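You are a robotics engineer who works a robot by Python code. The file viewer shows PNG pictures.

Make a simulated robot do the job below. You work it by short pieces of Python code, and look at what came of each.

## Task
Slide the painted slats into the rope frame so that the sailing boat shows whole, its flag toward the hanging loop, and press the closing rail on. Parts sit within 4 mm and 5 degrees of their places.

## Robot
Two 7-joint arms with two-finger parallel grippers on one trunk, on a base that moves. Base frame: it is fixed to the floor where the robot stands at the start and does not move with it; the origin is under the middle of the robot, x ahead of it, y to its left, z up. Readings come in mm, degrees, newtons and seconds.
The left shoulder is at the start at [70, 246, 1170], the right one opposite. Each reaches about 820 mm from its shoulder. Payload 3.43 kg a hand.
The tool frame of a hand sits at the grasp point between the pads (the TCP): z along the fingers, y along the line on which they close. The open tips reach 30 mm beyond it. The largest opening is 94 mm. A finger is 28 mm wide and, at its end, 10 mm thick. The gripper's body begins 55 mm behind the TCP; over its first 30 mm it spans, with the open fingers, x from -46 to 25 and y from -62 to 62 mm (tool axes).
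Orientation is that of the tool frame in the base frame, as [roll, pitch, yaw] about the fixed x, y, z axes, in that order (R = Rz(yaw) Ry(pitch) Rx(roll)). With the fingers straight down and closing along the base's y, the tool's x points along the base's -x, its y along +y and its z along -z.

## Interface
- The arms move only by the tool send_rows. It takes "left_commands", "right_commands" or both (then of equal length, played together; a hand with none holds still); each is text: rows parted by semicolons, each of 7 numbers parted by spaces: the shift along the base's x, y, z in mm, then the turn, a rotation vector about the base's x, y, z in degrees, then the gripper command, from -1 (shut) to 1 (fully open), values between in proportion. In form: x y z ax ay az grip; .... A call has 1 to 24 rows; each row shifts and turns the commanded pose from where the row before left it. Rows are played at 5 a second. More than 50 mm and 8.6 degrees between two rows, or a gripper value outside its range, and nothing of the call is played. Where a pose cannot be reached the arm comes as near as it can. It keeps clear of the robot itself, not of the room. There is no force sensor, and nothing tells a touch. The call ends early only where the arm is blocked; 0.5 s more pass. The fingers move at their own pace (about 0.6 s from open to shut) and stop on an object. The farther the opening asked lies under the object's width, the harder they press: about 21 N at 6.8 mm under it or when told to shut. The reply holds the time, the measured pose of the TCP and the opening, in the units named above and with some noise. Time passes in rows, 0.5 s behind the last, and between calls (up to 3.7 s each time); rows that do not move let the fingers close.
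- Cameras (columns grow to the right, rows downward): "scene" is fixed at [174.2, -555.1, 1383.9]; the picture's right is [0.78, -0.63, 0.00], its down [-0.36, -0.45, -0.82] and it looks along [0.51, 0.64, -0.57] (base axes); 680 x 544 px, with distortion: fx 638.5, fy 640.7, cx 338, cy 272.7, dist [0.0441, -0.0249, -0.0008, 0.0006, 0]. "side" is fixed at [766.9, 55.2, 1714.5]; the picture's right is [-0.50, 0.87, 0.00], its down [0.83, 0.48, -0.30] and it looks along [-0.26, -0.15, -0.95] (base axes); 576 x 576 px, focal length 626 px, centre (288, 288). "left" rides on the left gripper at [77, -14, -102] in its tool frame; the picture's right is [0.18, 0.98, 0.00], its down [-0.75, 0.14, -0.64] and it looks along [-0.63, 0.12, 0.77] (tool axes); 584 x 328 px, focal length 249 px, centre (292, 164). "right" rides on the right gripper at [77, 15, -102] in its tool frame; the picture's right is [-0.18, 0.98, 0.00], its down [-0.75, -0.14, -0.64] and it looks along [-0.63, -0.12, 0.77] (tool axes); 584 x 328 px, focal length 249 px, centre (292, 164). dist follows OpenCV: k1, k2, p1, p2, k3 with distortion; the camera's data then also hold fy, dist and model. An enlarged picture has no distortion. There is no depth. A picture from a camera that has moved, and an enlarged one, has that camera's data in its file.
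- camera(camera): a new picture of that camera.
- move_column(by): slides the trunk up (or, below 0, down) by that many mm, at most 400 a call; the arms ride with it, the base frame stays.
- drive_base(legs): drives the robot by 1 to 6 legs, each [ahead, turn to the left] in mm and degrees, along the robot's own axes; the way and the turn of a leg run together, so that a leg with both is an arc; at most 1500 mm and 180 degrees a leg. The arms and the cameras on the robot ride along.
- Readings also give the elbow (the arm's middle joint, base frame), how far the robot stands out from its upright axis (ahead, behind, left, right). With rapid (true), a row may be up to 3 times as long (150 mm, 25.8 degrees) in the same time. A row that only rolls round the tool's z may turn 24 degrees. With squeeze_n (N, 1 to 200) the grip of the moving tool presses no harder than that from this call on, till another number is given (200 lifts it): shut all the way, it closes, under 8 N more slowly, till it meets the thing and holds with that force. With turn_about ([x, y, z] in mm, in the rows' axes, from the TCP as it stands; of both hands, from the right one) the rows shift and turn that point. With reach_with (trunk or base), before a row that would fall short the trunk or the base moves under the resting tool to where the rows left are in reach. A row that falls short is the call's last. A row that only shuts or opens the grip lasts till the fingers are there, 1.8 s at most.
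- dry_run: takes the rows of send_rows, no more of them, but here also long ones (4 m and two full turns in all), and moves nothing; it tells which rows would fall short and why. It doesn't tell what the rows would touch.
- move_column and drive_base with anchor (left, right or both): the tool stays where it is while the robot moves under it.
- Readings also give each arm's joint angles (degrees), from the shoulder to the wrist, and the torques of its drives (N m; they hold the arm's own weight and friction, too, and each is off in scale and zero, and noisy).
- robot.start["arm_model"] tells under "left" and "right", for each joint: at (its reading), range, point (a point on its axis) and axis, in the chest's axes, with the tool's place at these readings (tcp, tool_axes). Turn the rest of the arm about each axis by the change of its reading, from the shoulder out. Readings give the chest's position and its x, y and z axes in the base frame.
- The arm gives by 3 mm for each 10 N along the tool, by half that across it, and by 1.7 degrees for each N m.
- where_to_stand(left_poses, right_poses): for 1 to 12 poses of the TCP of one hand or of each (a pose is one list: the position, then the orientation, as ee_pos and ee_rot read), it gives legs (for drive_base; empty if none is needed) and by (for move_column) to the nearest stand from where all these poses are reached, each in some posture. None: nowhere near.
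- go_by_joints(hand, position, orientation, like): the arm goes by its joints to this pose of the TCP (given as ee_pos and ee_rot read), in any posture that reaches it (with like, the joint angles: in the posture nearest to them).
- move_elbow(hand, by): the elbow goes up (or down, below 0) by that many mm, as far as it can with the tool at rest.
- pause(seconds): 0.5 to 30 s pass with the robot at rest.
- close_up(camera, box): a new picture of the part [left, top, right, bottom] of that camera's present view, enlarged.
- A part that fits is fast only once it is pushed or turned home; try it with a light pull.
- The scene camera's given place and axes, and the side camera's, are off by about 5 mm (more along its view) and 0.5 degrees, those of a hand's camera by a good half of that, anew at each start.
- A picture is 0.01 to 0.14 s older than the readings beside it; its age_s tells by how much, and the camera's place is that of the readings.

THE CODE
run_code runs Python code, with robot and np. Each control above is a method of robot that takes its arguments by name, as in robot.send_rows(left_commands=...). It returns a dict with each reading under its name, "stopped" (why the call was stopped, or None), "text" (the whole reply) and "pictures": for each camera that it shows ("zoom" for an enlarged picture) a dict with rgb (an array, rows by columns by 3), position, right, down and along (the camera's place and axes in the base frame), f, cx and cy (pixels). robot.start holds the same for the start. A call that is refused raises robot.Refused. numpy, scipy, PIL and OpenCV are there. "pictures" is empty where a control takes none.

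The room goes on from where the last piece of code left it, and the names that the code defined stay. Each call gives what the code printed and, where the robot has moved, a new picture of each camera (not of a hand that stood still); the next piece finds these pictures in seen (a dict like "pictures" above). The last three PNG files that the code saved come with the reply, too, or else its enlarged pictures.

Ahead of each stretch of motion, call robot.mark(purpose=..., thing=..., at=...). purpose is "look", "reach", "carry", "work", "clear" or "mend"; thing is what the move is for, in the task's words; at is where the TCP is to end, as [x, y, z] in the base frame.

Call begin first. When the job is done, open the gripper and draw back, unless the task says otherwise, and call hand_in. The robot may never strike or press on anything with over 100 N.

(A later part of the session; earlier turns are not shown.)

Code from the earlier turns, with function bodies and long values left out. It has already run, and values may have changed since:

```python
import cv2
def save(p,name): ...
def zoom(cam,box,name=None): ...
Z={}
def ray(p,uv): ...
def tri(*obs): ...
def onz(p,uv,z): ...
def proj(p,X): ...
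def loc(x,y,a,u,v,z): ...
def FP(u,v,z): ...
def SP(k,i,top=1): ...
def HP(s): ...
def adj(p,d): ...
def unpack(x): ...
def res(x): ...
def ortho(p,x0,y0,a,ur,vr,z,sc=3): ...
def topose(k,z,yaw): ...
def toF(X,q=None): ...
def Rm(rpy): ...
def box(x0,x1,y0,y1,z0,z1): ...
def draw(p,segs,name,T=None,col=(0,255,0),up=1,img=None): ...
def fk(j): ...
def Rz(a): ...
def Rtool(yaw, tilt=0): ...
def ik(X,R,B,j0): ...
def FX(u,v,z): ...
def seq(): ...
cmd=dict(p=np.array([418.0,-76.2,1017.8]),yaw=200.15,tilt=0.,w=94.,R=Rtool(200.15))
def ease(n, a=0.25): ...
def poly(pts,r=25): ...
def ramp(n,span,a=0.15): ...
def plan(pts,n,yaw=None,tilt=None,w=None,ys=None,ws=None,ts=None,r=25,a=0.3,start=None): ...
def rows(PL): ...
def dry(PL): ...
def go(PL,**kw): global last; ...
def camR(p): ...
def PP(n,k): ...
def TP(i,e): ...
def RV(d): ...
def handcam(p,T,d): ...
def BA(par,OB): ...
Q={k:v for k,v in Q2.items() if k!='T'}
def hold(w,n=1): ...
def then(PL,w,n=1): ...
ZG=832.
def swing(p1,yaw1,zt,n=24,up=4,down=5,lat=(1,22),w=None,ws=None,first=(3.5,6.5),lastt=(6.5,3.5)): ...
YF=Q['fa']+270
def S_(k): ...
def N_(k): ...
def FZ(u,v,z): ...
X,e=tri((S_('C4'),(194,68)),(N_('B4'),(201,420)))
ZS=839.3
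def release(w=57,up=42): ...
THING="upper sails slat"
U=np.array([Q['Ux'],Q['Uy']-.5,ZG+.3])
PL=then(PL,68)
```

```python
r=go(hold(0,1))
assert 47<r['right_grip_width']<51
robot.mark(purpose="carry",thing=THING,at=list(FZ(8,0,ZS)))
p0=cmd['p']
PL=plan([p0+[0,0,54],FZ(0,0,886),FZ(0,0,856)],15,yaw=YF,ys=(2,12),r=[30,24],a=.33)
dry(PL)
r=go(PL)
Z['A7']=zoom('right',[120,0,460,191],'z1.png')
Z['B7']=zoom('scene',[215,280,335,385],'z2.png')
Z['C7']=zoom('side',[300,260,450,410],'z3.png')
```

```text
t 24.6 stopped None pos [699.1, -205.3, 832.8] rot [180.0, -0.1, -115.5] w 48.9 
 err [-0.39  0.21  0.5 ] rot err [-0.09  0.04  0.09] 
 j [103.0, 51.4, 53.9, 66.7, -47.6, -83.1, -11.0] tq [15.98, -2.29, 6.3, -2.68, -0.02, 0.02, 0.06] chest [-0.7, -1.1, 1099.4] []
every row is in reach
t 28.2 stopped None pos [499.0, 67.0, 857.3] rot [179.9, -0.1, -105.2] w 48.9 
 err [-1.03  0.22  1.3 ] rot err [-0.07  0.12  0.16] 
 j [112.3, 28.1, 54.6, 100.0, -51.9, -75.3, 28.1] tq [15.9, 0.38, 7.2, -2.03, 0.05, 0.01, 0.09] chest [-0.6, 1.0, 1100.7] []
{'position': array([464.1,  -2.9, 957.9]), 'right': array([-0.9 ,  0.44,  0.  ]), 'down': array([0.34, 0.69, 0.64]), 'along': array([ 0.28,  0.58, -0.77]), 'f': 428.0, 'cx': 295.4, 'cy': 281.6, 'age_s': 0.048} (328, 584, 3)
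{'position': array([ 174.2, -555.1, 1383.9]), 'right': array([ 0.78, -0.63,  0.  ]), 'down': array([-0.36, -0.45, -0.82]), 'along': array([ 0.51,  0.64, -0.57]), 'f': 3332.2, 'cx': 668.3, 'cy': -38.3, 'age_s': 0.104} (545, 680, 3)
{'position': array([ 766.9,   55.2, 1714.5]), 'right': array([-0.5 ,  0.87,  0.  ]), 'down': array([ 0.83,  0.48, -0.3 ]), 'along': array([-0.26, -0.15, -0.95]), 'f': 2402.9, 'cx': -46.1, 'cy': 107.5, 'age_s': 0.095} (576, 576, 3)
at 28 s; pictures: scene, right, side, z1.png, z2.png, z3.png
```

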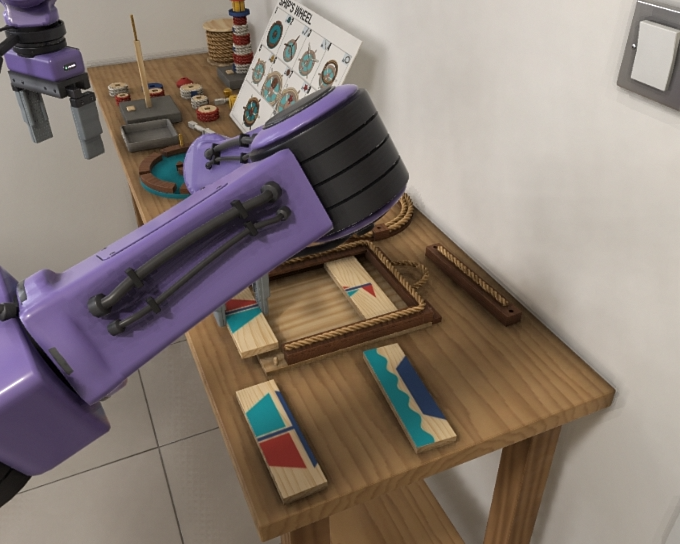

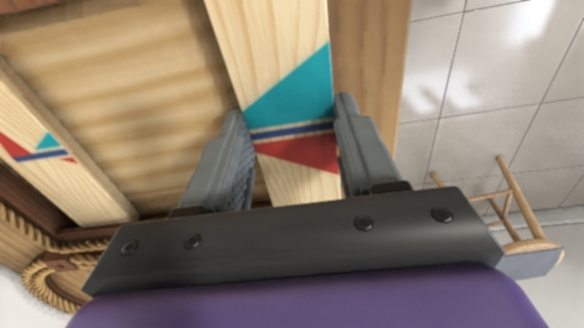

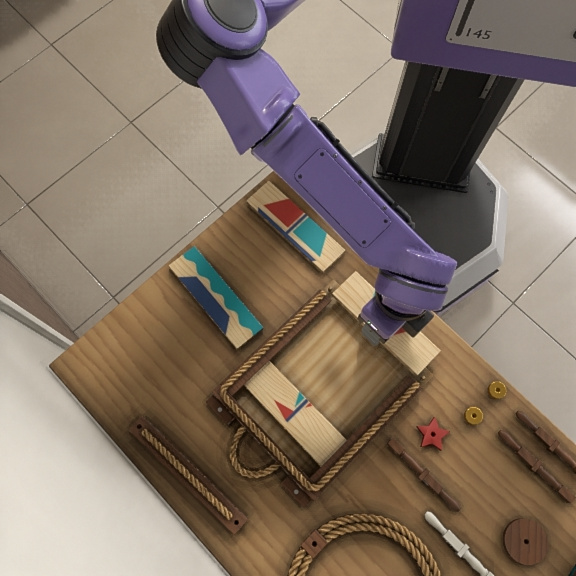

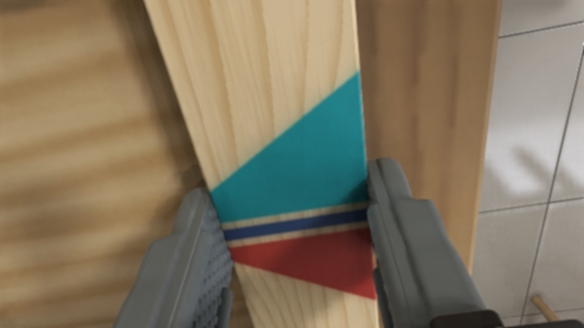

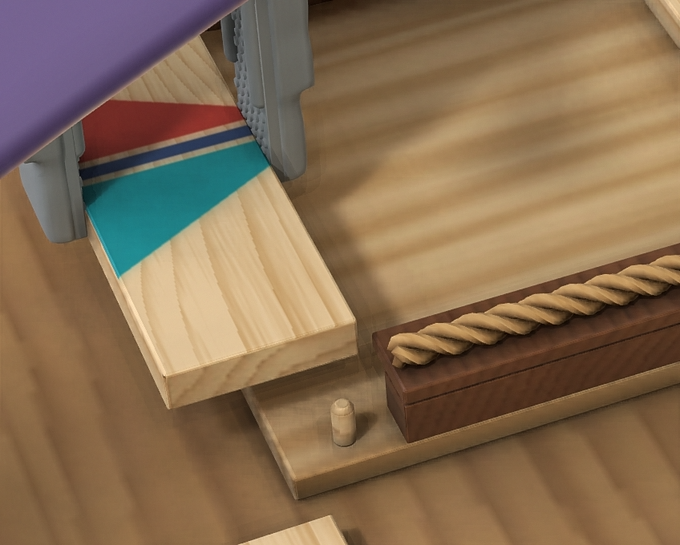

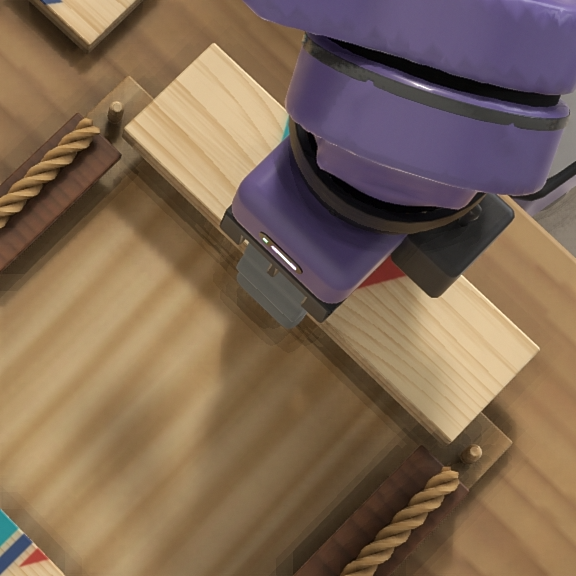

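```python
def meas(sk,nk,sc,nc,z):
    for a,b in zip(sc,nc):
        X,e=tri((S_(sk),a),(N_(nk),b));print(toF(X),np.round(e,2))
    c=np.array([toF(onz(S_(sk),uv,Q['z0']+z)) for uv in sc]);print(c,'centre',c.mean(0),'yaw',np.degrees(np.arctan2(-(c[2]+c[3]-c[0]-c[1])[0],(c[2]+c[3]-c[0]-c[1])[1])))
meas('C7','B7',[(214,43),(123,131),(450,441),(540,349)],[(165,376),(356,323)],11.1+23.5)
for uv in [(225,99),(469,353),(145,180),(390,436)]:print(toF(onz(S_('C6'),uv,Q['z0']+18.2)))
```

```text
[-24.5  -82.58  34.83] [0.11 0.11]
[ 24.88 -82.24  33.58] [0.3 0.3]
[[-24.68 -82.58  34.6 ]
 [ 25.44 -82.19  34.6 ]
 [ 24.14  83.61  34.6 ]
 [-24.92  83.85  34.6 ]] centre [-0.    0.67 34.6 ] yaw 0.26417624646894294
[155.85 -76.38  18.2 ]
[157.09  77.07  18.2 ]
[206.28 -74.91  18.2 ]
[205.97  77.56  18.2 ]
at 28 s; pictures: none, as the robot has not moved
```

```python
def insert(v,uend,zs,n,dyaw=0,n0=6):
    PL=plan([FZ(0,v,zs),FZ(11,v,zs)],n0,yaw=cmd['yaw']+dyaw,ys=(0,3),r=3)
    r=go(PL);f=toF(np.array(r['right_ee_pos']));print(f)
    if r['stopped'] or f[0]<8: print('NOT IN');return False
    robot.mark(purpose="work",thing=THING,at=list(FZ(uend,v,zs+.3)))
    r=go(plan([FZ(uend,v,zs+.3)],n,a=.4));print(toF(np.array(r['right_ee_pos'])))
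    return True
insert(-0.3,141,839.3,10,-0.1)
Z['A8']=zoom('right',[60,0,400,191],'z1.png')
Z['C8']=zoom('side',[200,330,380,510],'z3.png')
```

```text
t 29.7 stopped None pos [510.0, 65.4, 840.1] rot [179.9, -0.2, -105.2] w 48.9 
 err [-0.56  1.82  0.8 ] rot err [-0.17  0.15  0.26] 
 j [109.5, 28.2, 54.7, 97.5, -53.6, -74.7, 26.5] tq [15.12, -0.45, 7.1, -2.32, -0.09, 0.1, 0.0] chest [-0.5, 0.9, 1100.4] []
[ 9.98  1.31 39.02]
t 32.0 stopped None pos [634.7, 29.6, 840.7] rot [179.9, -0.2, -105.2] w 48.9 
 err [-1.22  0.46  1.1 ] rot err [-0.17  0.15  0.26] 
 j [102.0, 26.8, 57.0, 70.2, -46.1, -81.5, 5.0] tq [17.09, 0.17, 5.91, -2.79, -0.14, 0.08, 0.02] chest [-0.8, -0.2, 1101.2] []
[139.7   -0.18  39.62]
{'position': array([600.6, -41.1, 942.4]), 'right': array([-0.9 ,  0.43, -0.  ]), 'down': array([0.33, 0.69, 0.64]), 'along': array([ 0.28,  0.58, -0.77]), 'f': 428.0, 'cx': 398.5, 'cy': 281.6, 'age_s': 0.043} (328, 584, 3)
{'position': array([ 766.9,   55.2, 1714.5]), 'right': array([-0.5 ,  0.87,  0.  ]), 'down': array([ 0.83,  0.48, -0.3 ]), 'along': array([-0.26, -0.15, -0.95]), 'f': 2002.4, 'cx': 281.6, 'cy': -134.4, 'age_s': 0.09} (576, 576, 3)
at 32 s; pictures: scene, right, side, z1.png, z3.png
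```

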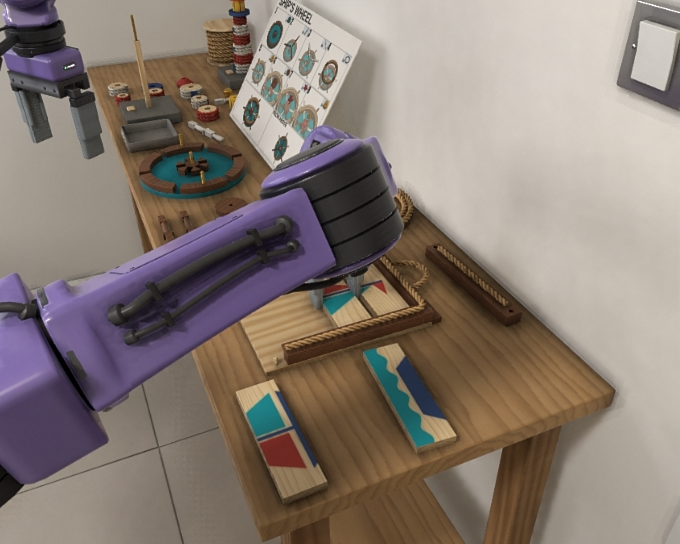

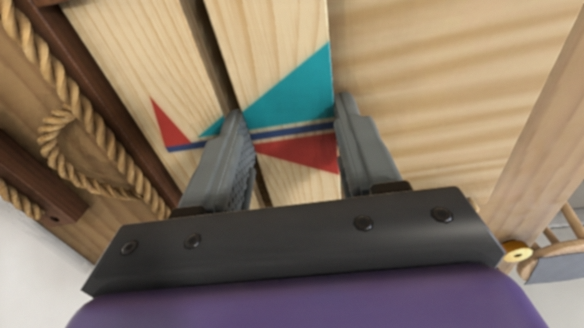

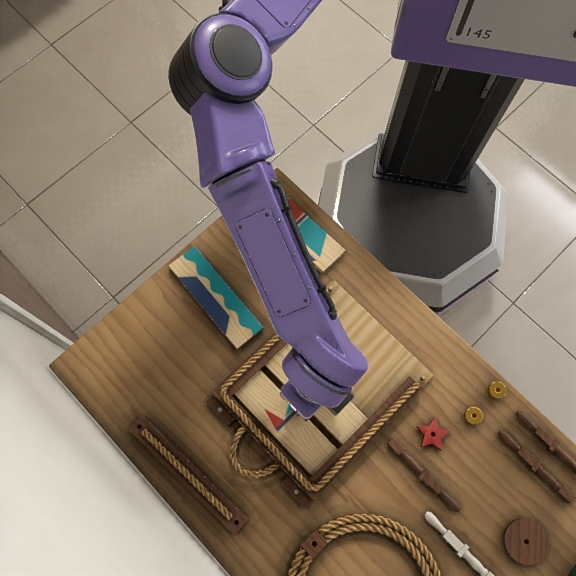

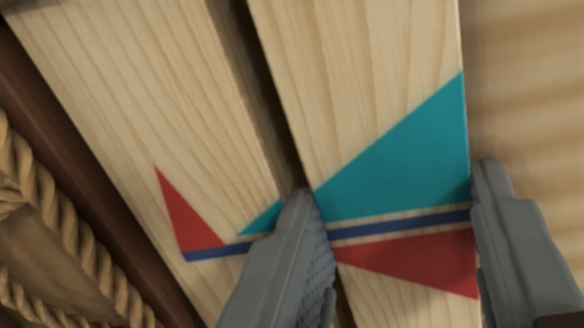

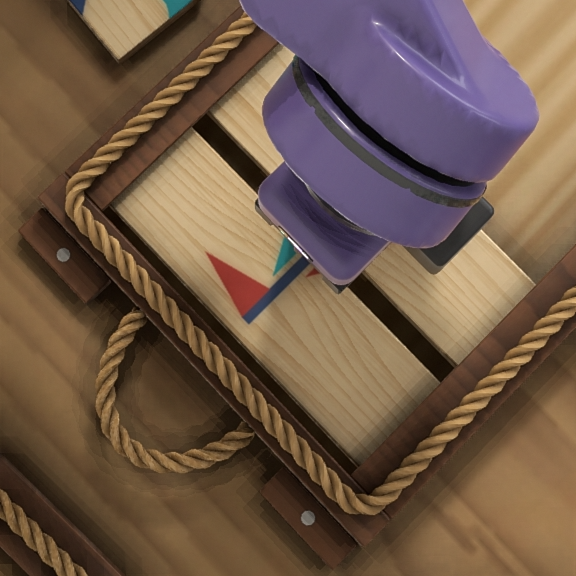

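```python
release(56)
THING="lower sails slat"
L=np.array([Q['Lx'],Q['Ly']-.5,ZG])
PL=swing(L,Q['La']+90,886,n=24,up=3,down=7,lat=(0,19),w=70,ws=(0,10),first=(5,),lastt=(6,2.5,0))
dry(PL)
print([ (round(s_['p'][2]),round(s_['yaw'])) for s_ in PL])
```

```text
t 33.6 stopped None pos [636.2, 29.4, 882.8] rot [179.9, -0.2, -105.2] w 55.9 
 err [0.28 0.26 1.2 ] rot err [-0.17  0.15  0.26] 
 j [105.4, 28.2, 59.1, 71.8, -43.7, -86.8, 7.3] tq [17.74, -1.1, 7.0, -3.07, 0.14, -0.08, 0.02] chest [0.2, 0.3, 1103.8] []
every row is in reach
[(884, 250), (885, 241), (886, 233), (886, 225), (886, 216), (886, 208), (886, 200), (886, 192), (886, 183), (886, 175), (886, 167), (886, 159), (886, 150), (886, 142), (886, 134), (886, 125), (886, 117), (884, 109), (877, 101), (866, 92), (852, 84), (841, 78), (834, 76), (832, 76)]
at 34 s; pictures: scene, right, side
```

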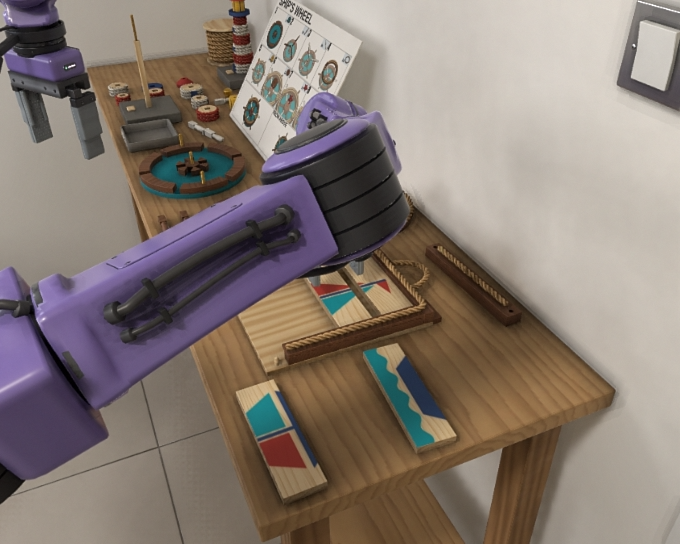

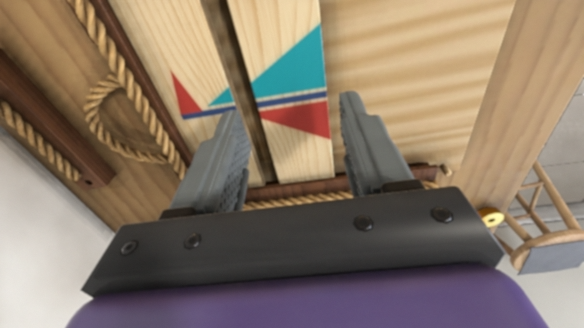

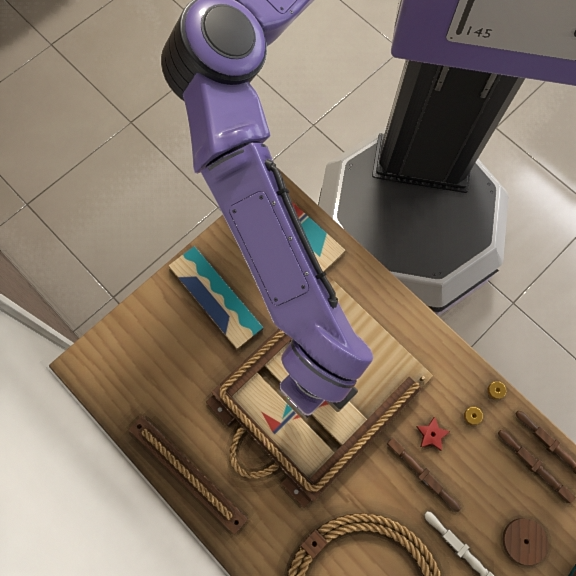

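```python
robot.mark(purpose="reach",thing=THING,at=list(L))
PL=swing(L+[0,0,18],Q['La']+90,886,n=24,up=3,down=7,lat=(0,20),w=70,ws=(0,10),first=(5,),lastt=(6,2.5,0))
dry(PL)
r=go(PL)
Z['A9']=zoom('right',[120,0,460,191],'z1.png')
Z['C9']=zoom('side',[200,330,380,510],'z3.png')
```

```text
every row is in reach
t 39.0 stopped None pos [428.5, -124.3, 849.5] rot [-179.9, 0.1, 75.8] w 69.2 
 err [ 1.38  0.67 -0.5 ] rot err [-0.07  0.12  0.25] 
 j [153.4, 15.3, 0.7, 134.9, -32.5, -26.2, 161.6] tq [9.94, -1.95, 1.51, -2.91, 0.09, -0.03, 0.0] chest [-0.0, 0.6, 1103.6] []
{'position': array([461.3, -52.2, 951.9]), 'right': array([ 0.91, -0.42, -0.  ]), 'down': array([-0.32, -0.69,  0.64]), 'along': array([-0.27, -0.58, -0.76]), 'f': 428.0, 'cx': 295.4, 'cy': 281.6, 'age_s': 0.047} (328, 584, 3)
{'position': array([ 766.9,   55.2, 1714.5]), 'right': array([-0.5 ,  0.87,  0.  ]), 'down': array([ 0.83,  0.48, -0.3 ]), 'along': array([-0.26, -0.15, -0.95]), 'f': 2002.4, 'cx': 281.6, 'cy': -134.4, 'age_s': 0.061} (576, 576, 3)
at 39 s; pictures: scene, right, side, z1.png, z3.png
```

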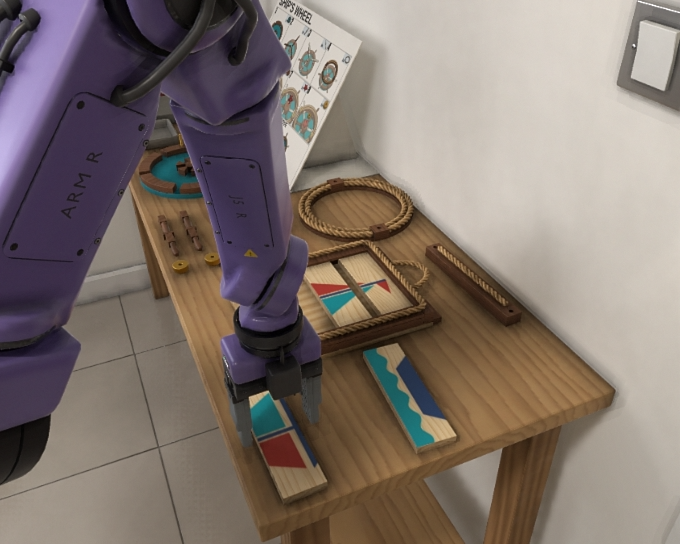

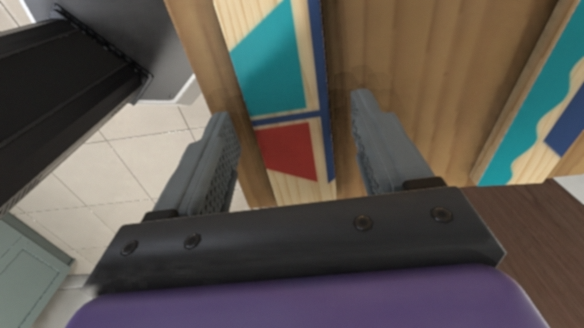

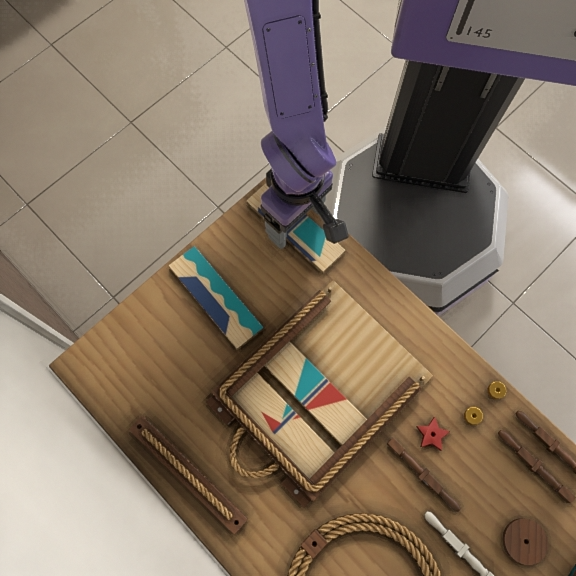

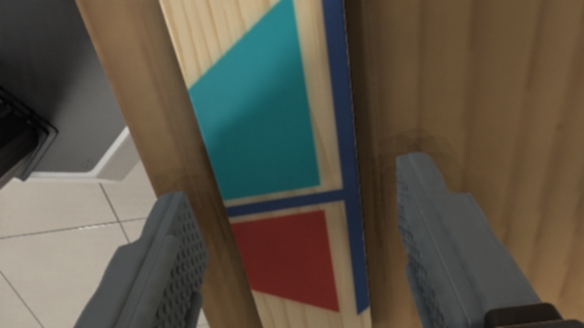

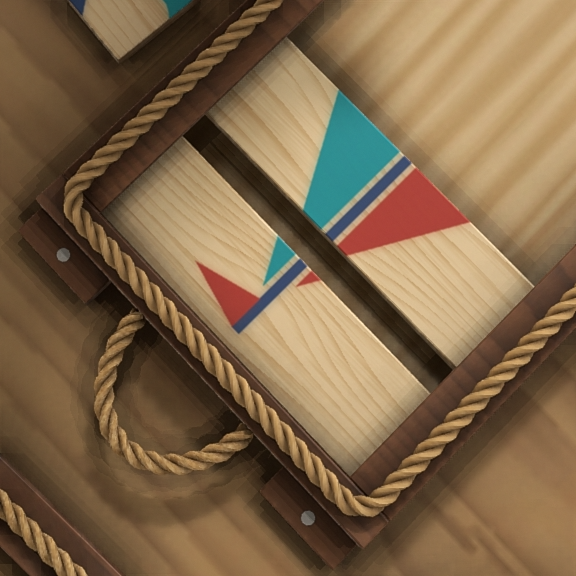

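```python
Z['a9']=zoom('side',[285,265,381,361],'z1.png')
Z['b9']=zoom('side',[360,335,456,431],'z2.png')
Z['p9']=zoom('side',[195,355,291,451],'z3.png')
Z['q9']=zoom('side',[255,425,351,521])
def shift(k0,k1,uv,h=28,sr=16):
    a=cv2.cvtColor(Z[k0]['rgb'],cv2.COLOR_RGB2GRAY).astype('f4');b=cv2.cvtColor(Z[k1]['rgb'],cv2.COLOR_RGB2GRAY).astype('f4')
    u,v=map(int,uv);t=a[v-h:v+h,u-h:u+h];m=cv2.matchTemplate(b[v-h-sr:v+h+sr,u-h-sr:u+h+sr],t,cv2.TM_CCOEFF_NORMED)
    j,i=np.unravel_index(m.argmax(),m.shape)
    def sub(a_,b_,c_):return .5*(a_-c_)/(a_-2*b_+c_)
    try:d=np.array([i+sub(*m[j,i-1:i+2])-sr,j+sub(*m[j-1:j+2,i])-sr])
    except Exception:d=np.array([i-sr,j-sr],float)
    return d,m.max()
for k,uv,z in [('a',(228,175),30),('a',(272,140),19),('b',(335,300),30),('b',(378,258),19),('p',(175,205),30),('q',(355,378),30),('p',(148,328),10),('q',(247,401),10)]:
    d,sc=shift(k,k+'9',uv)
    print(k,uv,d,round(float(sc),2),toF(onz(S_(k),uv,Q['z0']+z))[:2],(toF(onz(S_(k),uv+d,Q['z0']+z))-toF(onz(S_(k),uv,Q['z0']+z)))[:2])
```

```text
{'position': array([ 766.9,   55.2, 1714.5]), 'right': array([-0.5 ,  0.87,  0.  ]), 'down': array([ 0.83,  0.48, -0.3 ]), 'along': array([-0.26, -0.15, -0.95]), 'f': 3754.6, 'cx': 18.0, 'cy': 138.0, 'age_s': 0.061} (576, 576, 3)
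{'position': array([ 766.9,   55.2, 1714.5]), 'right': array([-0.5 ,  0.87,  0.  ]), 'down': array([ 0.83,  0.48, -0.3 ]), 'along': array([-0.26, -0.15, -0.95]), 'f': 3754.6, 'cx': -432.0, 'cy': -282.0, 'age_s': 0.061} (576, 576, 3)
{'position': array([ 766.9,   55.2, 1714.5]), 'right': array([-0.5 ,  0.87,  0.  ]), 'down': array([ 0.83,  0.48, -0.3 ]), 'along': array([-0.26, -0.15, -0.95]), 'f': 3754.6, 'cx': 558.0, 'cy': -402.0, 'age_s': 0.061} (576, 576, 3)
{'position': array([ 766.9,   55.2, 1714.5]), 'right': array([-0.5 ,  0.87,  0.  ]), 'down': array([ 0.83,  0.48, -0.3 ]), 'along': array([-0.26, -0.15, -0.95]), 'f': 3754.6, 'cx': 198.0, 'cy': -822.0, 'age_s': 0.061} (576, 576, 3)
a (228, 175) [-2.41  2.97] 0.98 [ 33.74 -92.1 ] [0.96 0.12]
a (272, 140) [-2.44  2.91] 0.98 [ 16.69 -92.78] [0.97 0.11]
b (335, 300) [-2.08  3.2 ] 0.98 [34.86 92.01] [0.9  0.16]
b (378, 258) [-2.54  3.33] 0.99 [17.38 92.84] [1.02 0.11]
p (175, 205) [-3.12  3.65] 0.96 [230.86 -90.73] [1.09 0.12]
q (355, 378) [-2.53  3.69] 0.98 [233.8   89.79] [0.95 0.16]
p (148, 328) [-0.07  0.1 ] 0.96 [254.33 -77.29] [0.03 0.  ]
q (247, 401) [-0.11  0.09] 0.97 [254.31  76.91] [ 0.03 -0.  ]
at 39 s; pictures: z1.png, z2.png, z3.png
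```

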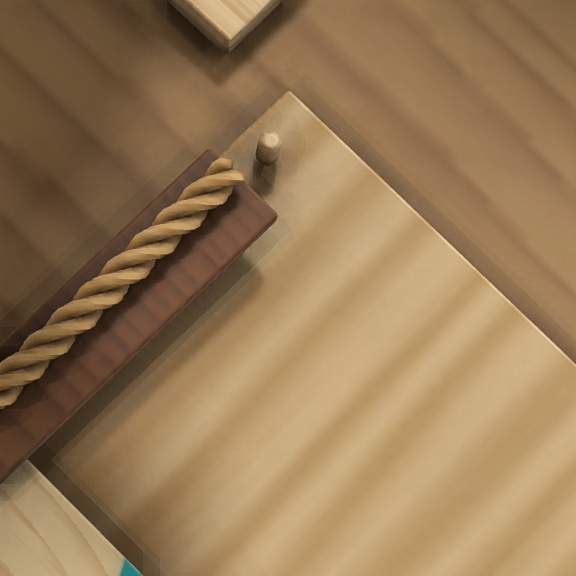

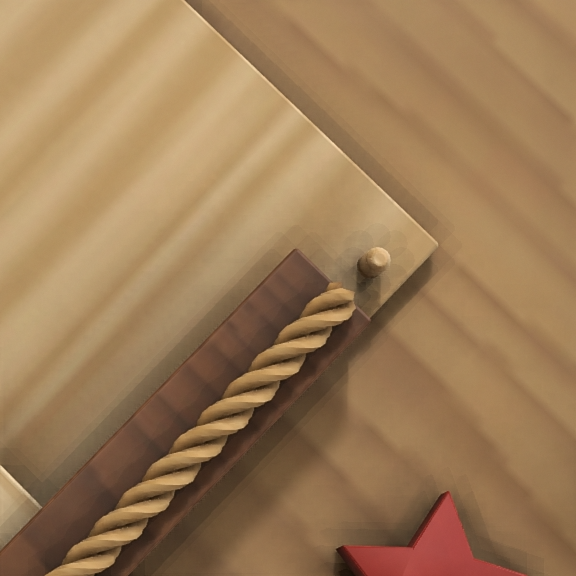

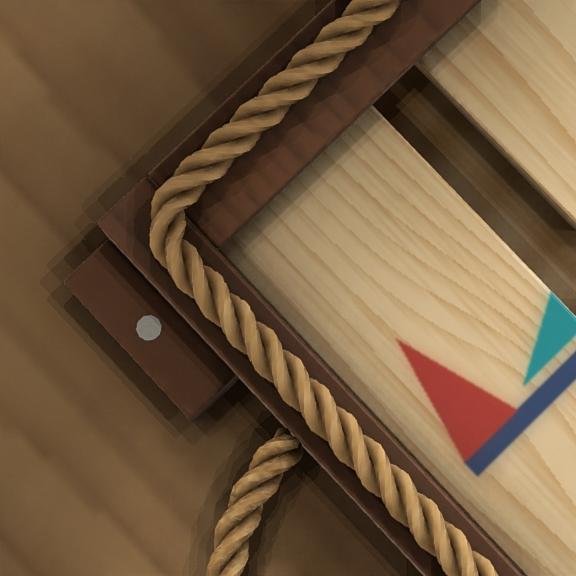

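```python
o=FX(0.97,0.12,0);Q['fx'],Q['fy']=o[:2]
PL=plan([L+[-.3,0,0]],3,a=.4);PL=then(then(PL,70),0)
r=go(PL)
assert 47<r['right_grip_width']<51 and not r['stopped']
robot.mark(purpose="carry",thing=THING,at=list(FZ(11,0,839.3)))
PL=swing(FZ(0,-.2,862),YF-.1,884,first=(3,6.5),lastt=(5,1.5))
dry(PL)
r=go(PL)
Z['A10']=zoom('right',[120,0,460,191],'z1.png')
Z['B10']=zoom('scene',[215,280,335,385],'z2.png')
Z['C10']=zoom('side',[300,260,450,410],'z3.png')
```

```text
t 40.9 stopped None pos [425.6, -124.0, 830.6] rot [-179.9, 0.1, 75.8] w 49.4 
 err [-1.22  0.97 -1.4 ] rot err [-0.07  0.12  0.25] 
 j [149.4, 11.1, -0.1, 134.3, -28.4, -20.3, 155.8] tq [10.15, -2.01, 0.95, -2.64, 0.03, 0.1, 0.01] chest [-0.1, 0.4, 1103.4] []
every row is in reach
t 46.1 stopped None pos [500.3, 66.7, 860.8] rot [-180.0, 0.3, -105.3] w 49.4 
 err [-0.65  0.25 -1.2 ] rot err [ 0.29 -0.08  0.16] 
 j [116.7, 25.8, 49.6, 100.4, -48.9, -70.4, 24.9] tq [15.82, 0.61, 6.8, -2.62, 0.05, 0.03, 0.07] chest [-0.1, 0.5, 1103.5] []
{'position': array([464.5,  -4. , 962.8]), 'right': array([-0.9 ,  0.44,  0.  ]), 'down': array([0.33, 0.68, 0.65]), 'along': array([ 0.28,  0.58, -0.76]), 'f': 428.0, 'cx': 295.4, 'cy': 281.6, 'age_s': 0.018} (328, 584, 3)
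{'position': array([ 174.2, -555.1, 1383.9]), 'right': array([ 0.78, -0.63,  0.  ]), 'down': array([-0.36, -0.45, -0.82]), 'along': array([ 0.51,  0.64, -0.57]), 'f': 3332.2, 'cx': 668.3, 'cy': -38.3, 'age_s': 0.041} (545, 680, 3)
{'position': array([ 766.9,   55.2, 1714.5]), 'right': array([-0.5 ,  0.87,  0.  ]), 'down': array([ 0.83,  0.48, -0.3 ]), 'along': array([-0.26, -0.15, -0.95]), 'f': 2402.9, 'cx': -46.1, 'cy': 107.5, 'age_s': 0.098} (576, 576, 3)
at 46 s; pictures: scene, right, side, z1.png, z2.png, z3.png
```

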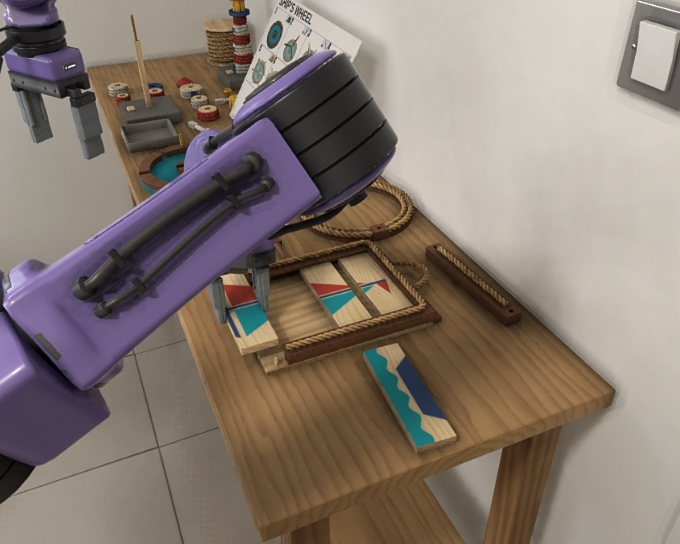

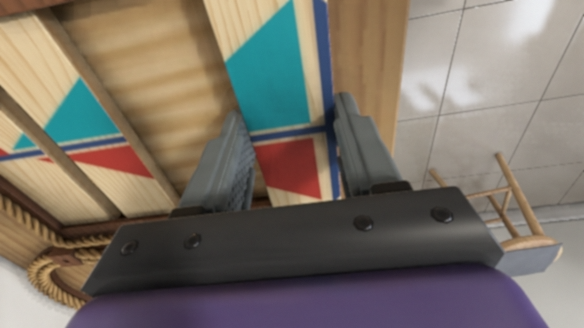

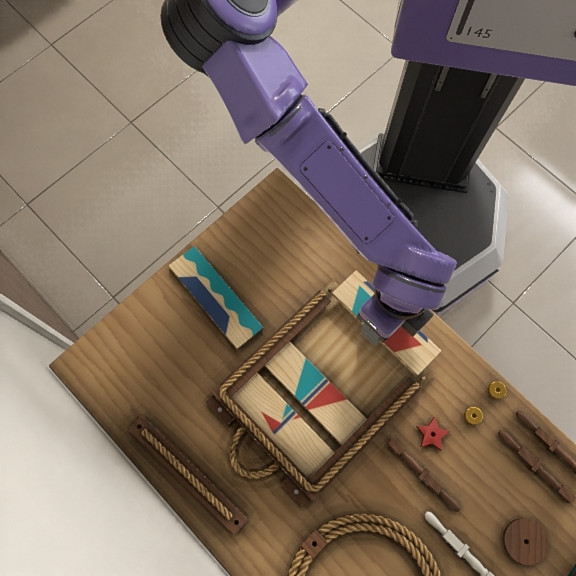

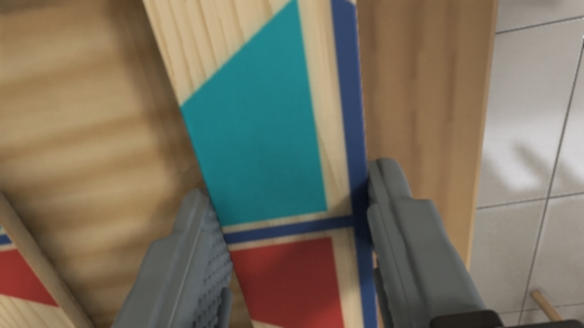

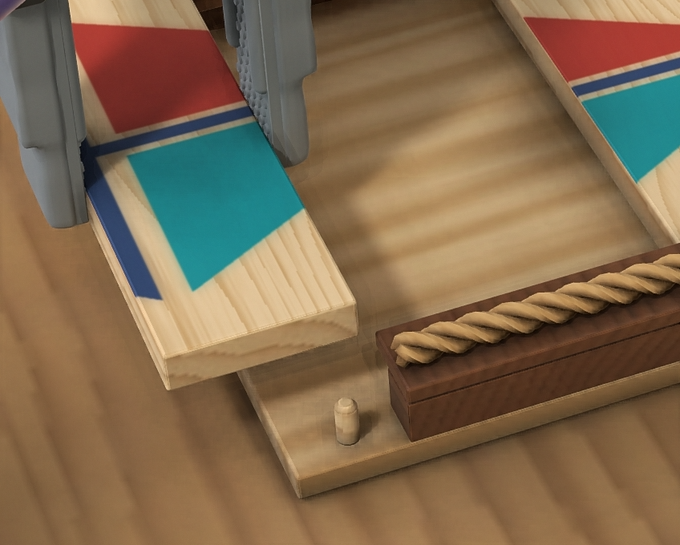

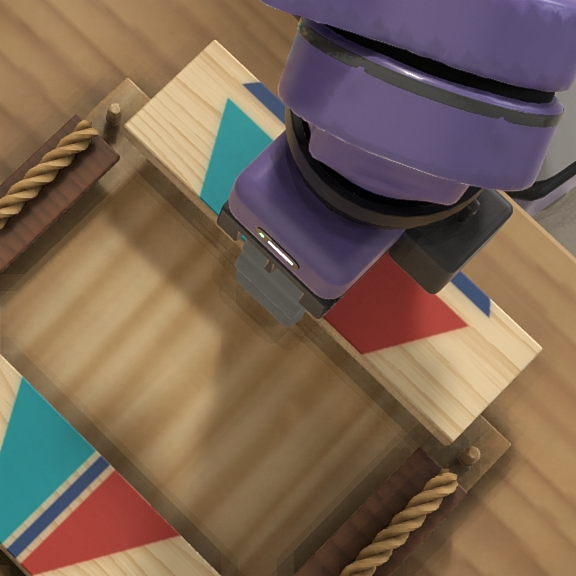

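```python
meas('C10','B10',[(215,39),(123,127),(450,443),(543,349)],[(165,359),(357,303)],11.1+29.3)
for uv in [(289,39),(533,287),(206,114),(456,366),(186,136),(430,394)]:print(toF(onz(S_('C9'),uv,Q['z0']+18.2)))
```

```text
[-25.05 -82.71  40.22] [0.22 0.22]
[ 24.53 -82.44  39.97] [0.27 0.27]
[[-25.2  -82.61  40.4 ]
 [ 24.89 -82.47  40.4 ]
 [ 25.27  83.82  40.4 ]
 [-24.79  84.33  40.4 ]] centre [ 0.04  0.77 40.4 ] yaw -0.13502664147708718
[115.17 -76.12  18.2 ]
[116.02  76.92  18.2 ]
[165.65 -77.53  18.2 ]
[164.05  76.84  18.2 ]
[178.85 -76.58  18.2 ]
[180.4  77.2  18.2]
at 46 s; pictures: none, as the robot has not moved
```

```python
insert(-0.8,91,839.3,7,0.05,n0=6)
Z['C11']=zoom('side',[220,290,430,500],'z3.png')
```

```text
t 47.6 stopped None pos [510.0, 64.1, 839.4] rot [180.0, 0.2, -105.4] w 49.4 
 err [-1.4   1.15  0.1 ] rot err [ 0.19 -0.05  0.01] 
 j [114.0, 25.1, 48.2, 97.9, -50.7, -68.2, 23.0] tq [15.29, -0.48, 6.14, -2.88, 0.04, -0.02, -0.02] chest [-0.0, 0.4, 1103.5] []
[ 9.35 -0.07 38.32]
t 49.4 stopped None pos [586.7, 42.5, 839.5] rot [179.9, 0.2, -105.3] w 49.4 
 err [-1.84  0.74 -0.1 ] rot err [0.22 0.04 0.11] 
 j [109.0, 26.4, 49.7, 82.7, -46.0, -73.5, 10.3] tq [18.41, -0.73, 7.05, -3.66, -0.08, 0.1, 0.06] chest [0.2, 0.5, 1104.3] []
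[89.03 -0.58 38.42]
{'position': array([ 766.9,   55.2, 1714.5]), 'right': array([-0.5 ,  0.87,  0.  ]), 'down': array([ 0.83,  0.48, -0.3 ]), 'along': array([-0.26, -0.15, -0.95]), 'f': 1716.4, 'cx': 186.5, 'cy': -5.5, 'age_s': 0.091} (576, 576, 3)
at 49 s; pictures: scene, right, side, z3.png
```

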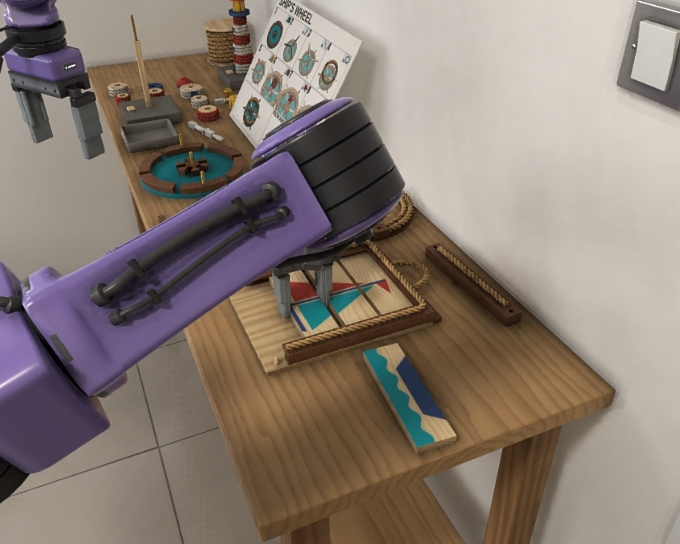

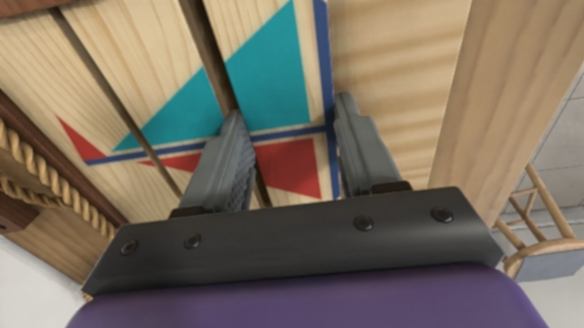

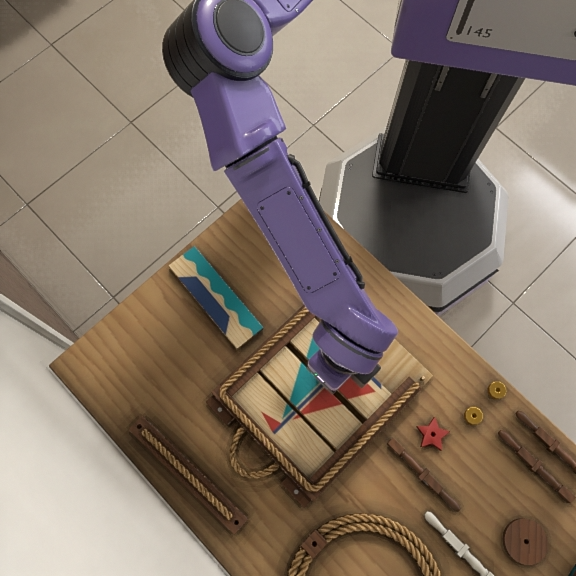

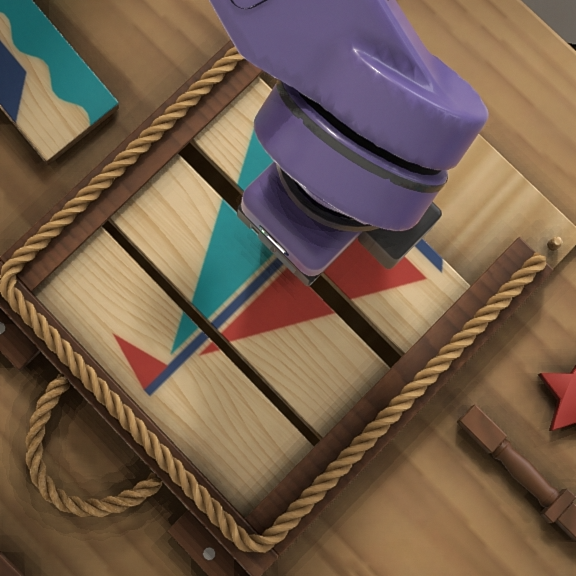

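```python
release(56)
THING="hull slat"
H=np.array([Q['Hx'],Q['Hy']-.5,ZG+.3])
robot.mark(purpose="reach",thing=THING,at=list(H))
PL=plan([H+[0,0,54],H],11,yaw=Q['Ha']+270-.1,w=68,ys=(0,7),ws=(0,5),r=32,a=.35)
PL=then(then(PL,68),0)
dry(PL)
r=go(PL)
Z['A12']=zoom('right',[120,0,460,191],'z1.png')
Z['C12']=zoom('side',[220,290,430,500],'z3.png')
```

```text
t 50.9 stopped None pos [588.4, 42.7, 880.7] rot [179.9, 0.2, -105.3] w 56.1 
 err [-0.14  0.94 -0.9 ] rot err [0.22 0.04 0.11] 
 j [113.6, 27.5, 50.7, 84.1, -42.0, -78.4, 11.5] tq [17.62, -1.08, 6.84, -3.74, 0.11, -0.06, 0.09] chest [0.9, 0.1, 1102.5] []
every row is in reach
t 54.4 stopped None pos [587.3, -169.1, 833.3] rot [179.8, 0.0, -109.7] w 49.3 
 err [0.69 1.21 1.  ] rot err [0.07 0.19 0.21] 
 j [120.8, 60.9, 38.3, 100.7, -57.6, -75.7, 1.7] tq [12.11, -4.41, 7.28, -1.6, 0.08, 0.02, 0.09] chest [0.6, -0.1, 1102.9] []
{'position': array([ 546.3, -237.5,  933.5]), 'right': array([-0.86,  0.51,  0.  ]), 'down': array([0.39, 0.66, 0.64]), 'along': array([ 0.32,  0.55, -0.77]), 'f': 428.0, 'cx': 295.4, 'cy': 281.6, 'age_s': 0.042} (328, 584, 3)
{'position': array([ 766.9,   55.2, 1714.5]), 'right': array([-0.5 ,  0.87,  0.  ]), 'down': array([ 0.83,  0.48, -0.3 ]), 'along': array([-0.26, -0.15, -0.95]), 'f': 1716.4, 'cx': 186.5, 'cy': -5.5, 'age_s': 0.089} (576, 576, 3)
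at 54 s; pictures: scene, right, side, z1.png, z3.png
```

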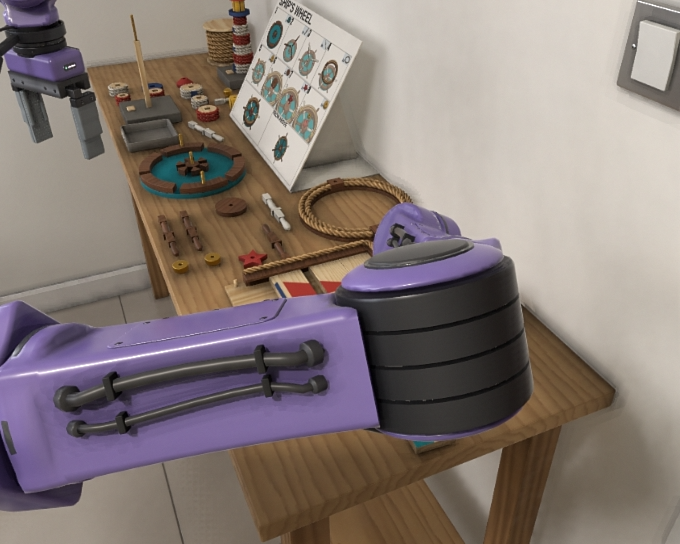

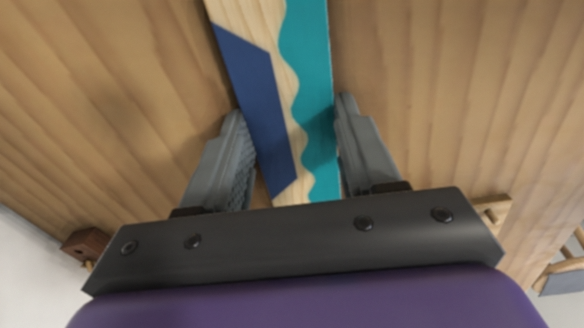

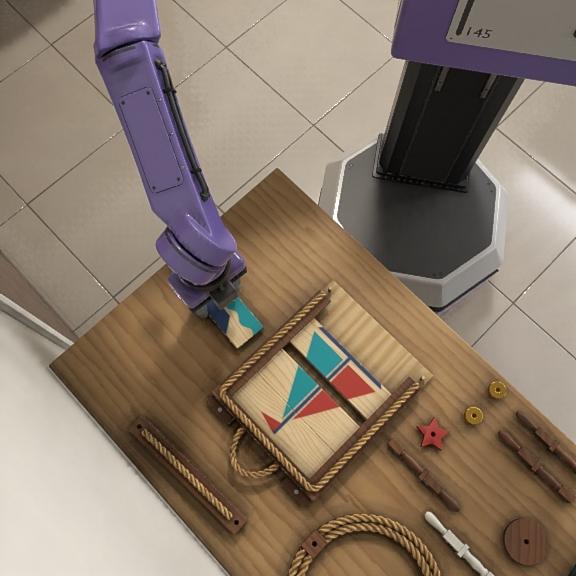

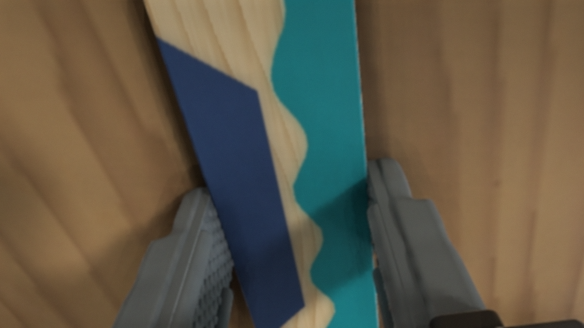

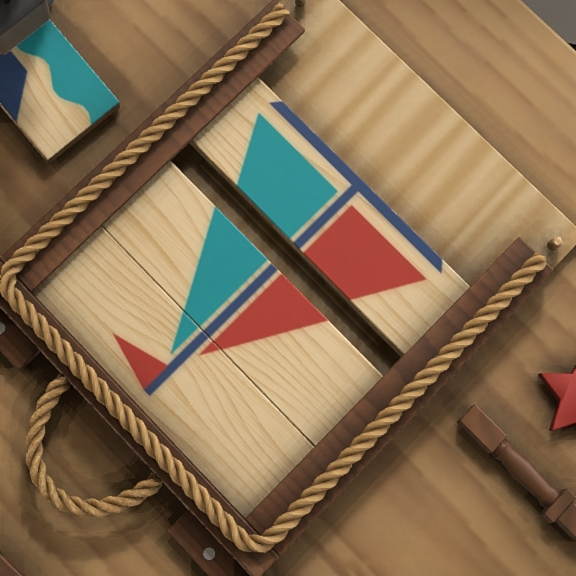

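```python
robot.mark(purpose="carry",thing=THING,at=list(FZ(11,0,839.3)))
p0=cmd['p']
PL=plan([p0+[0,0,54],FZ(0,-.4,886),FZ(0,-.4,856)],13,yaw=YF-.1,ys=(2,10),r=[30,24],a=.33)
dry(PL)
r=go(PL)
Z['B13']=zoom('scene',[215,280,335,385],'z2.png')
Z['C13']=zoom('side',[300,260,450,410],'z3.png')
```

```text
every row is in reach
t 57.5 stopped None pos [502.0, 66.4, 856.0] rot [-179.9, 0.0, -105.4] w 49.3 
 err [1.1  0.15 0.  ] rot err [-0.03 -0.1   0.06] 
 j [115.0, 25.9, 50.4, 99.8, -50.2, -71.1, 25.7] tq [14.96, -0.62, 6.74, -3.04, 0.1, 0.03, 0.06] chest [0.5, 0.3, 1103.9] []
{'position': array([ 174.2, -555.1, 1383.9]), 'right': array([ 0.78, -0.63,  0.  ]), 'down': array([-0.36, -0.45, -0.82]), 'along': array([ 0.51,  0.64, -0.57]), 'f': 3332.2, 'cx': 668.3, 'cy': -38.3, 'age_s': 0.074} (545, 680, 3)
{'position': array([ 766.9,   55.2, 1714.5]), 'right': array([-0.5 ,  0.87,  0.  ]), 'down': array([ 0.83,  0.48, -0.3 ]), 'along': array([-0.26, -0.15, -0.95]), 'f': 2402.9, 'cx': -46.1, 'cy': 107.5, 'age_s': 0.065} (576, 576, 3)
at 58 s; pictures: scene, right, side, z2.png, z3.png
```

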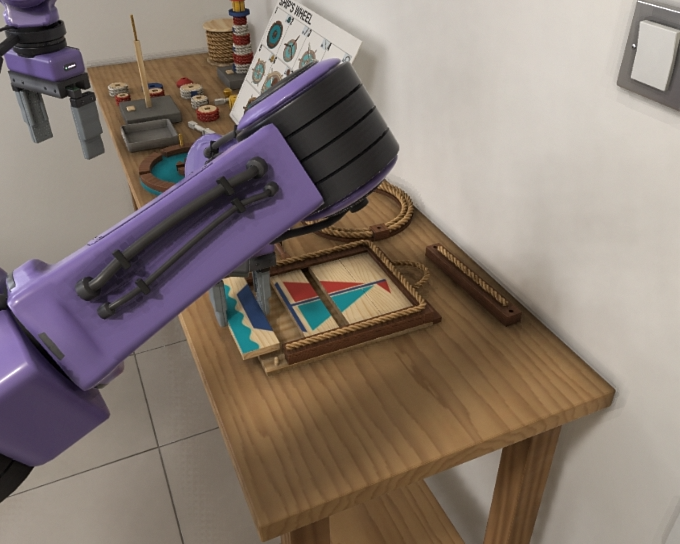

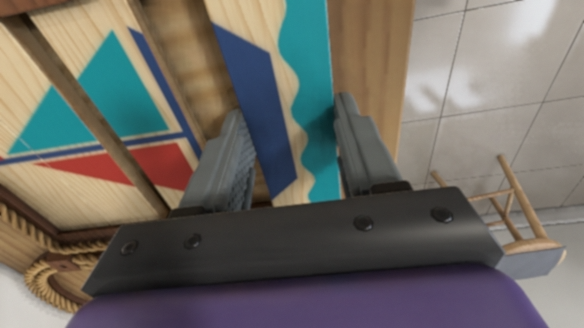

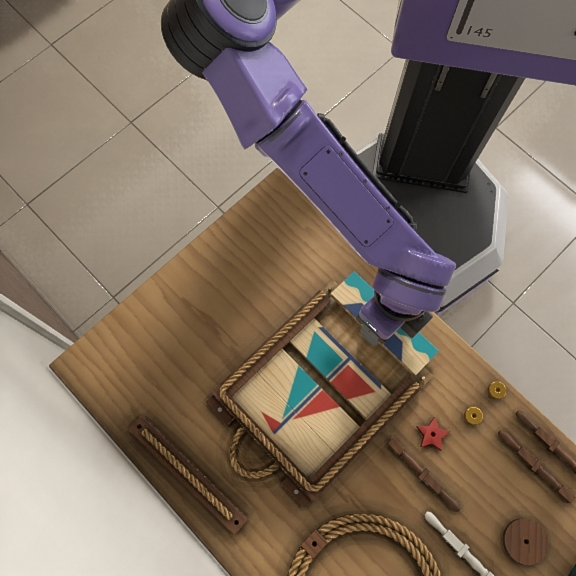

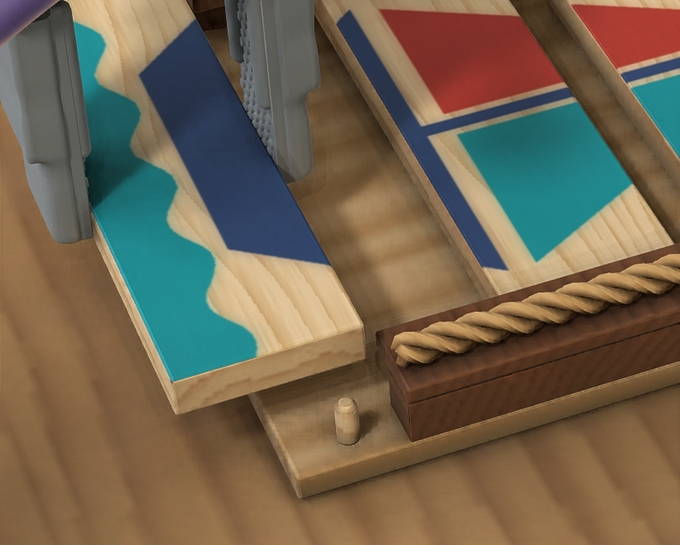

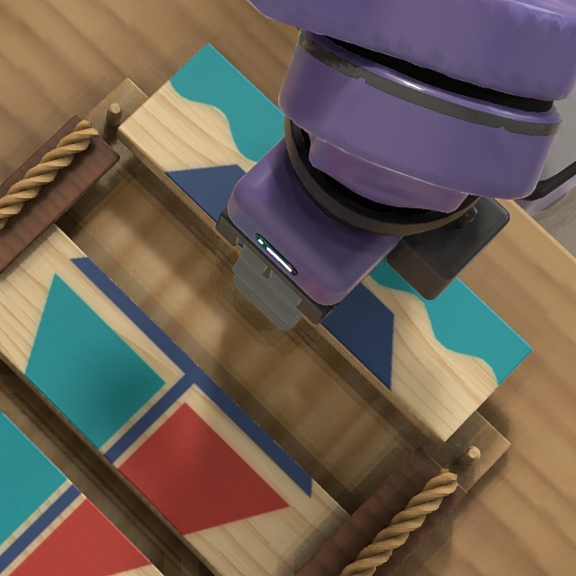

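```python
meas('C13','B13',[(208,43),(117,131),(444,442),(533,349)],[(173,383),(364,328)],11.1+23)
for uv in [(260,80),(469,286),(191,141),(402,355),(172,160),(382,376),(104,226),(315,445)]:print(toF(onz(S_('C12'),uv,Q['z0']+18.2)))
```

```text
[-24.18 -84.52  33.6 ] [0.16 0.16]
[ 25.35 -84.07  32.81] [0.3 0.3]
[[-24.16 -84.38  34.1 ]
 [ 25.97 -83.98  34.1 ]
 [ 24.88  82.22  34.1 ]
 [-24.2   81.94  34.1 ]] centre [ 0.62 -1.05 34.1 ] yaw 0.19328816795732442
[ 65.49 -75.71  18.2 ]
[65.74 76.66 18.2 ]
[115.07 -77.62  18.2 ]
[115.76  76.68  18.2 ]
[129.35 -77.29  18.2 ]
[130.61  76.82  18.2 ]
[178.96 -76.89  18.2 ]
[179.1   76.83  18.2 ]
at 58 s; pictures: none, as the robot has not moved
```

```python
insert(0.5,41.5,839.5,4,-0.05,n0=6)
Z['C14']=zoom('side',[240,270,450,480],'z3.png')
Z['B14']=zoom('scene',[215,260,365,385],'z2.png')
```

```text
t 59.0 stopped None pos [511.3, 65.2, 841.7] rot [-180.0, 0.0, -105.4] w 49.3 
 err [-0.44  0.99  2.2 ] rot err [-0.   -0.    0.11] 
 j [112.8, 25.5, 49.6, 97.1, -51.0, -69.7, 23.4] tq [14.36, -0.32, 5.86, -3.26, -0.35, 0.05, 0.03] chest [0.2, 1.0, 1104.2] []
[10.31  1.34 40.62]
t 60.2 stopped None pos [541.3, 57.5, 840.4] rot [-180.0, 0.0, -105.4] w 49.3 
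 err [0.15 1.37 0.6 ] rot err [-0.   -0.    0.11] 
 j [110.5, 26.8, 50.8, 91.9, -50.0, -72.3, 19.1] tq [15.22, -0.25, 5.68, -2.99, -0.3, -0.06, 0.04] chest [0.2, 1.1, 1104.5] []
[41.28  1.86 39.32]
{'position': array([ 766.9,   55.2, 1714.5]), 'right': array([-0.5 ,  0.87,  0.  ]), 'down': array([ 0.83,  0.48, -0.3 ]), 'along': array([-0.26, -0.15, -0.95]), 'f': 1716.4, 'cx': 131.7, 'cy': 49.4, 'age_s': 0.057} (576, 576, 3)
{'position': array([ 174.2, -555.1, 1383.9]), 'right': array([ 0.78, -0.63,  0.  ]), 'down': array([-0.36, -0.45, -0.82]), 'along': array([ 0.51,  0.64, -0.57]), 'f': 2796.8, 'cx': 549.8, 'cy': 55.5, 'age_s': 0.066} (545, 680, 3)
at 60 s; pictures: scene, right, side, z3.png, z2.png
```

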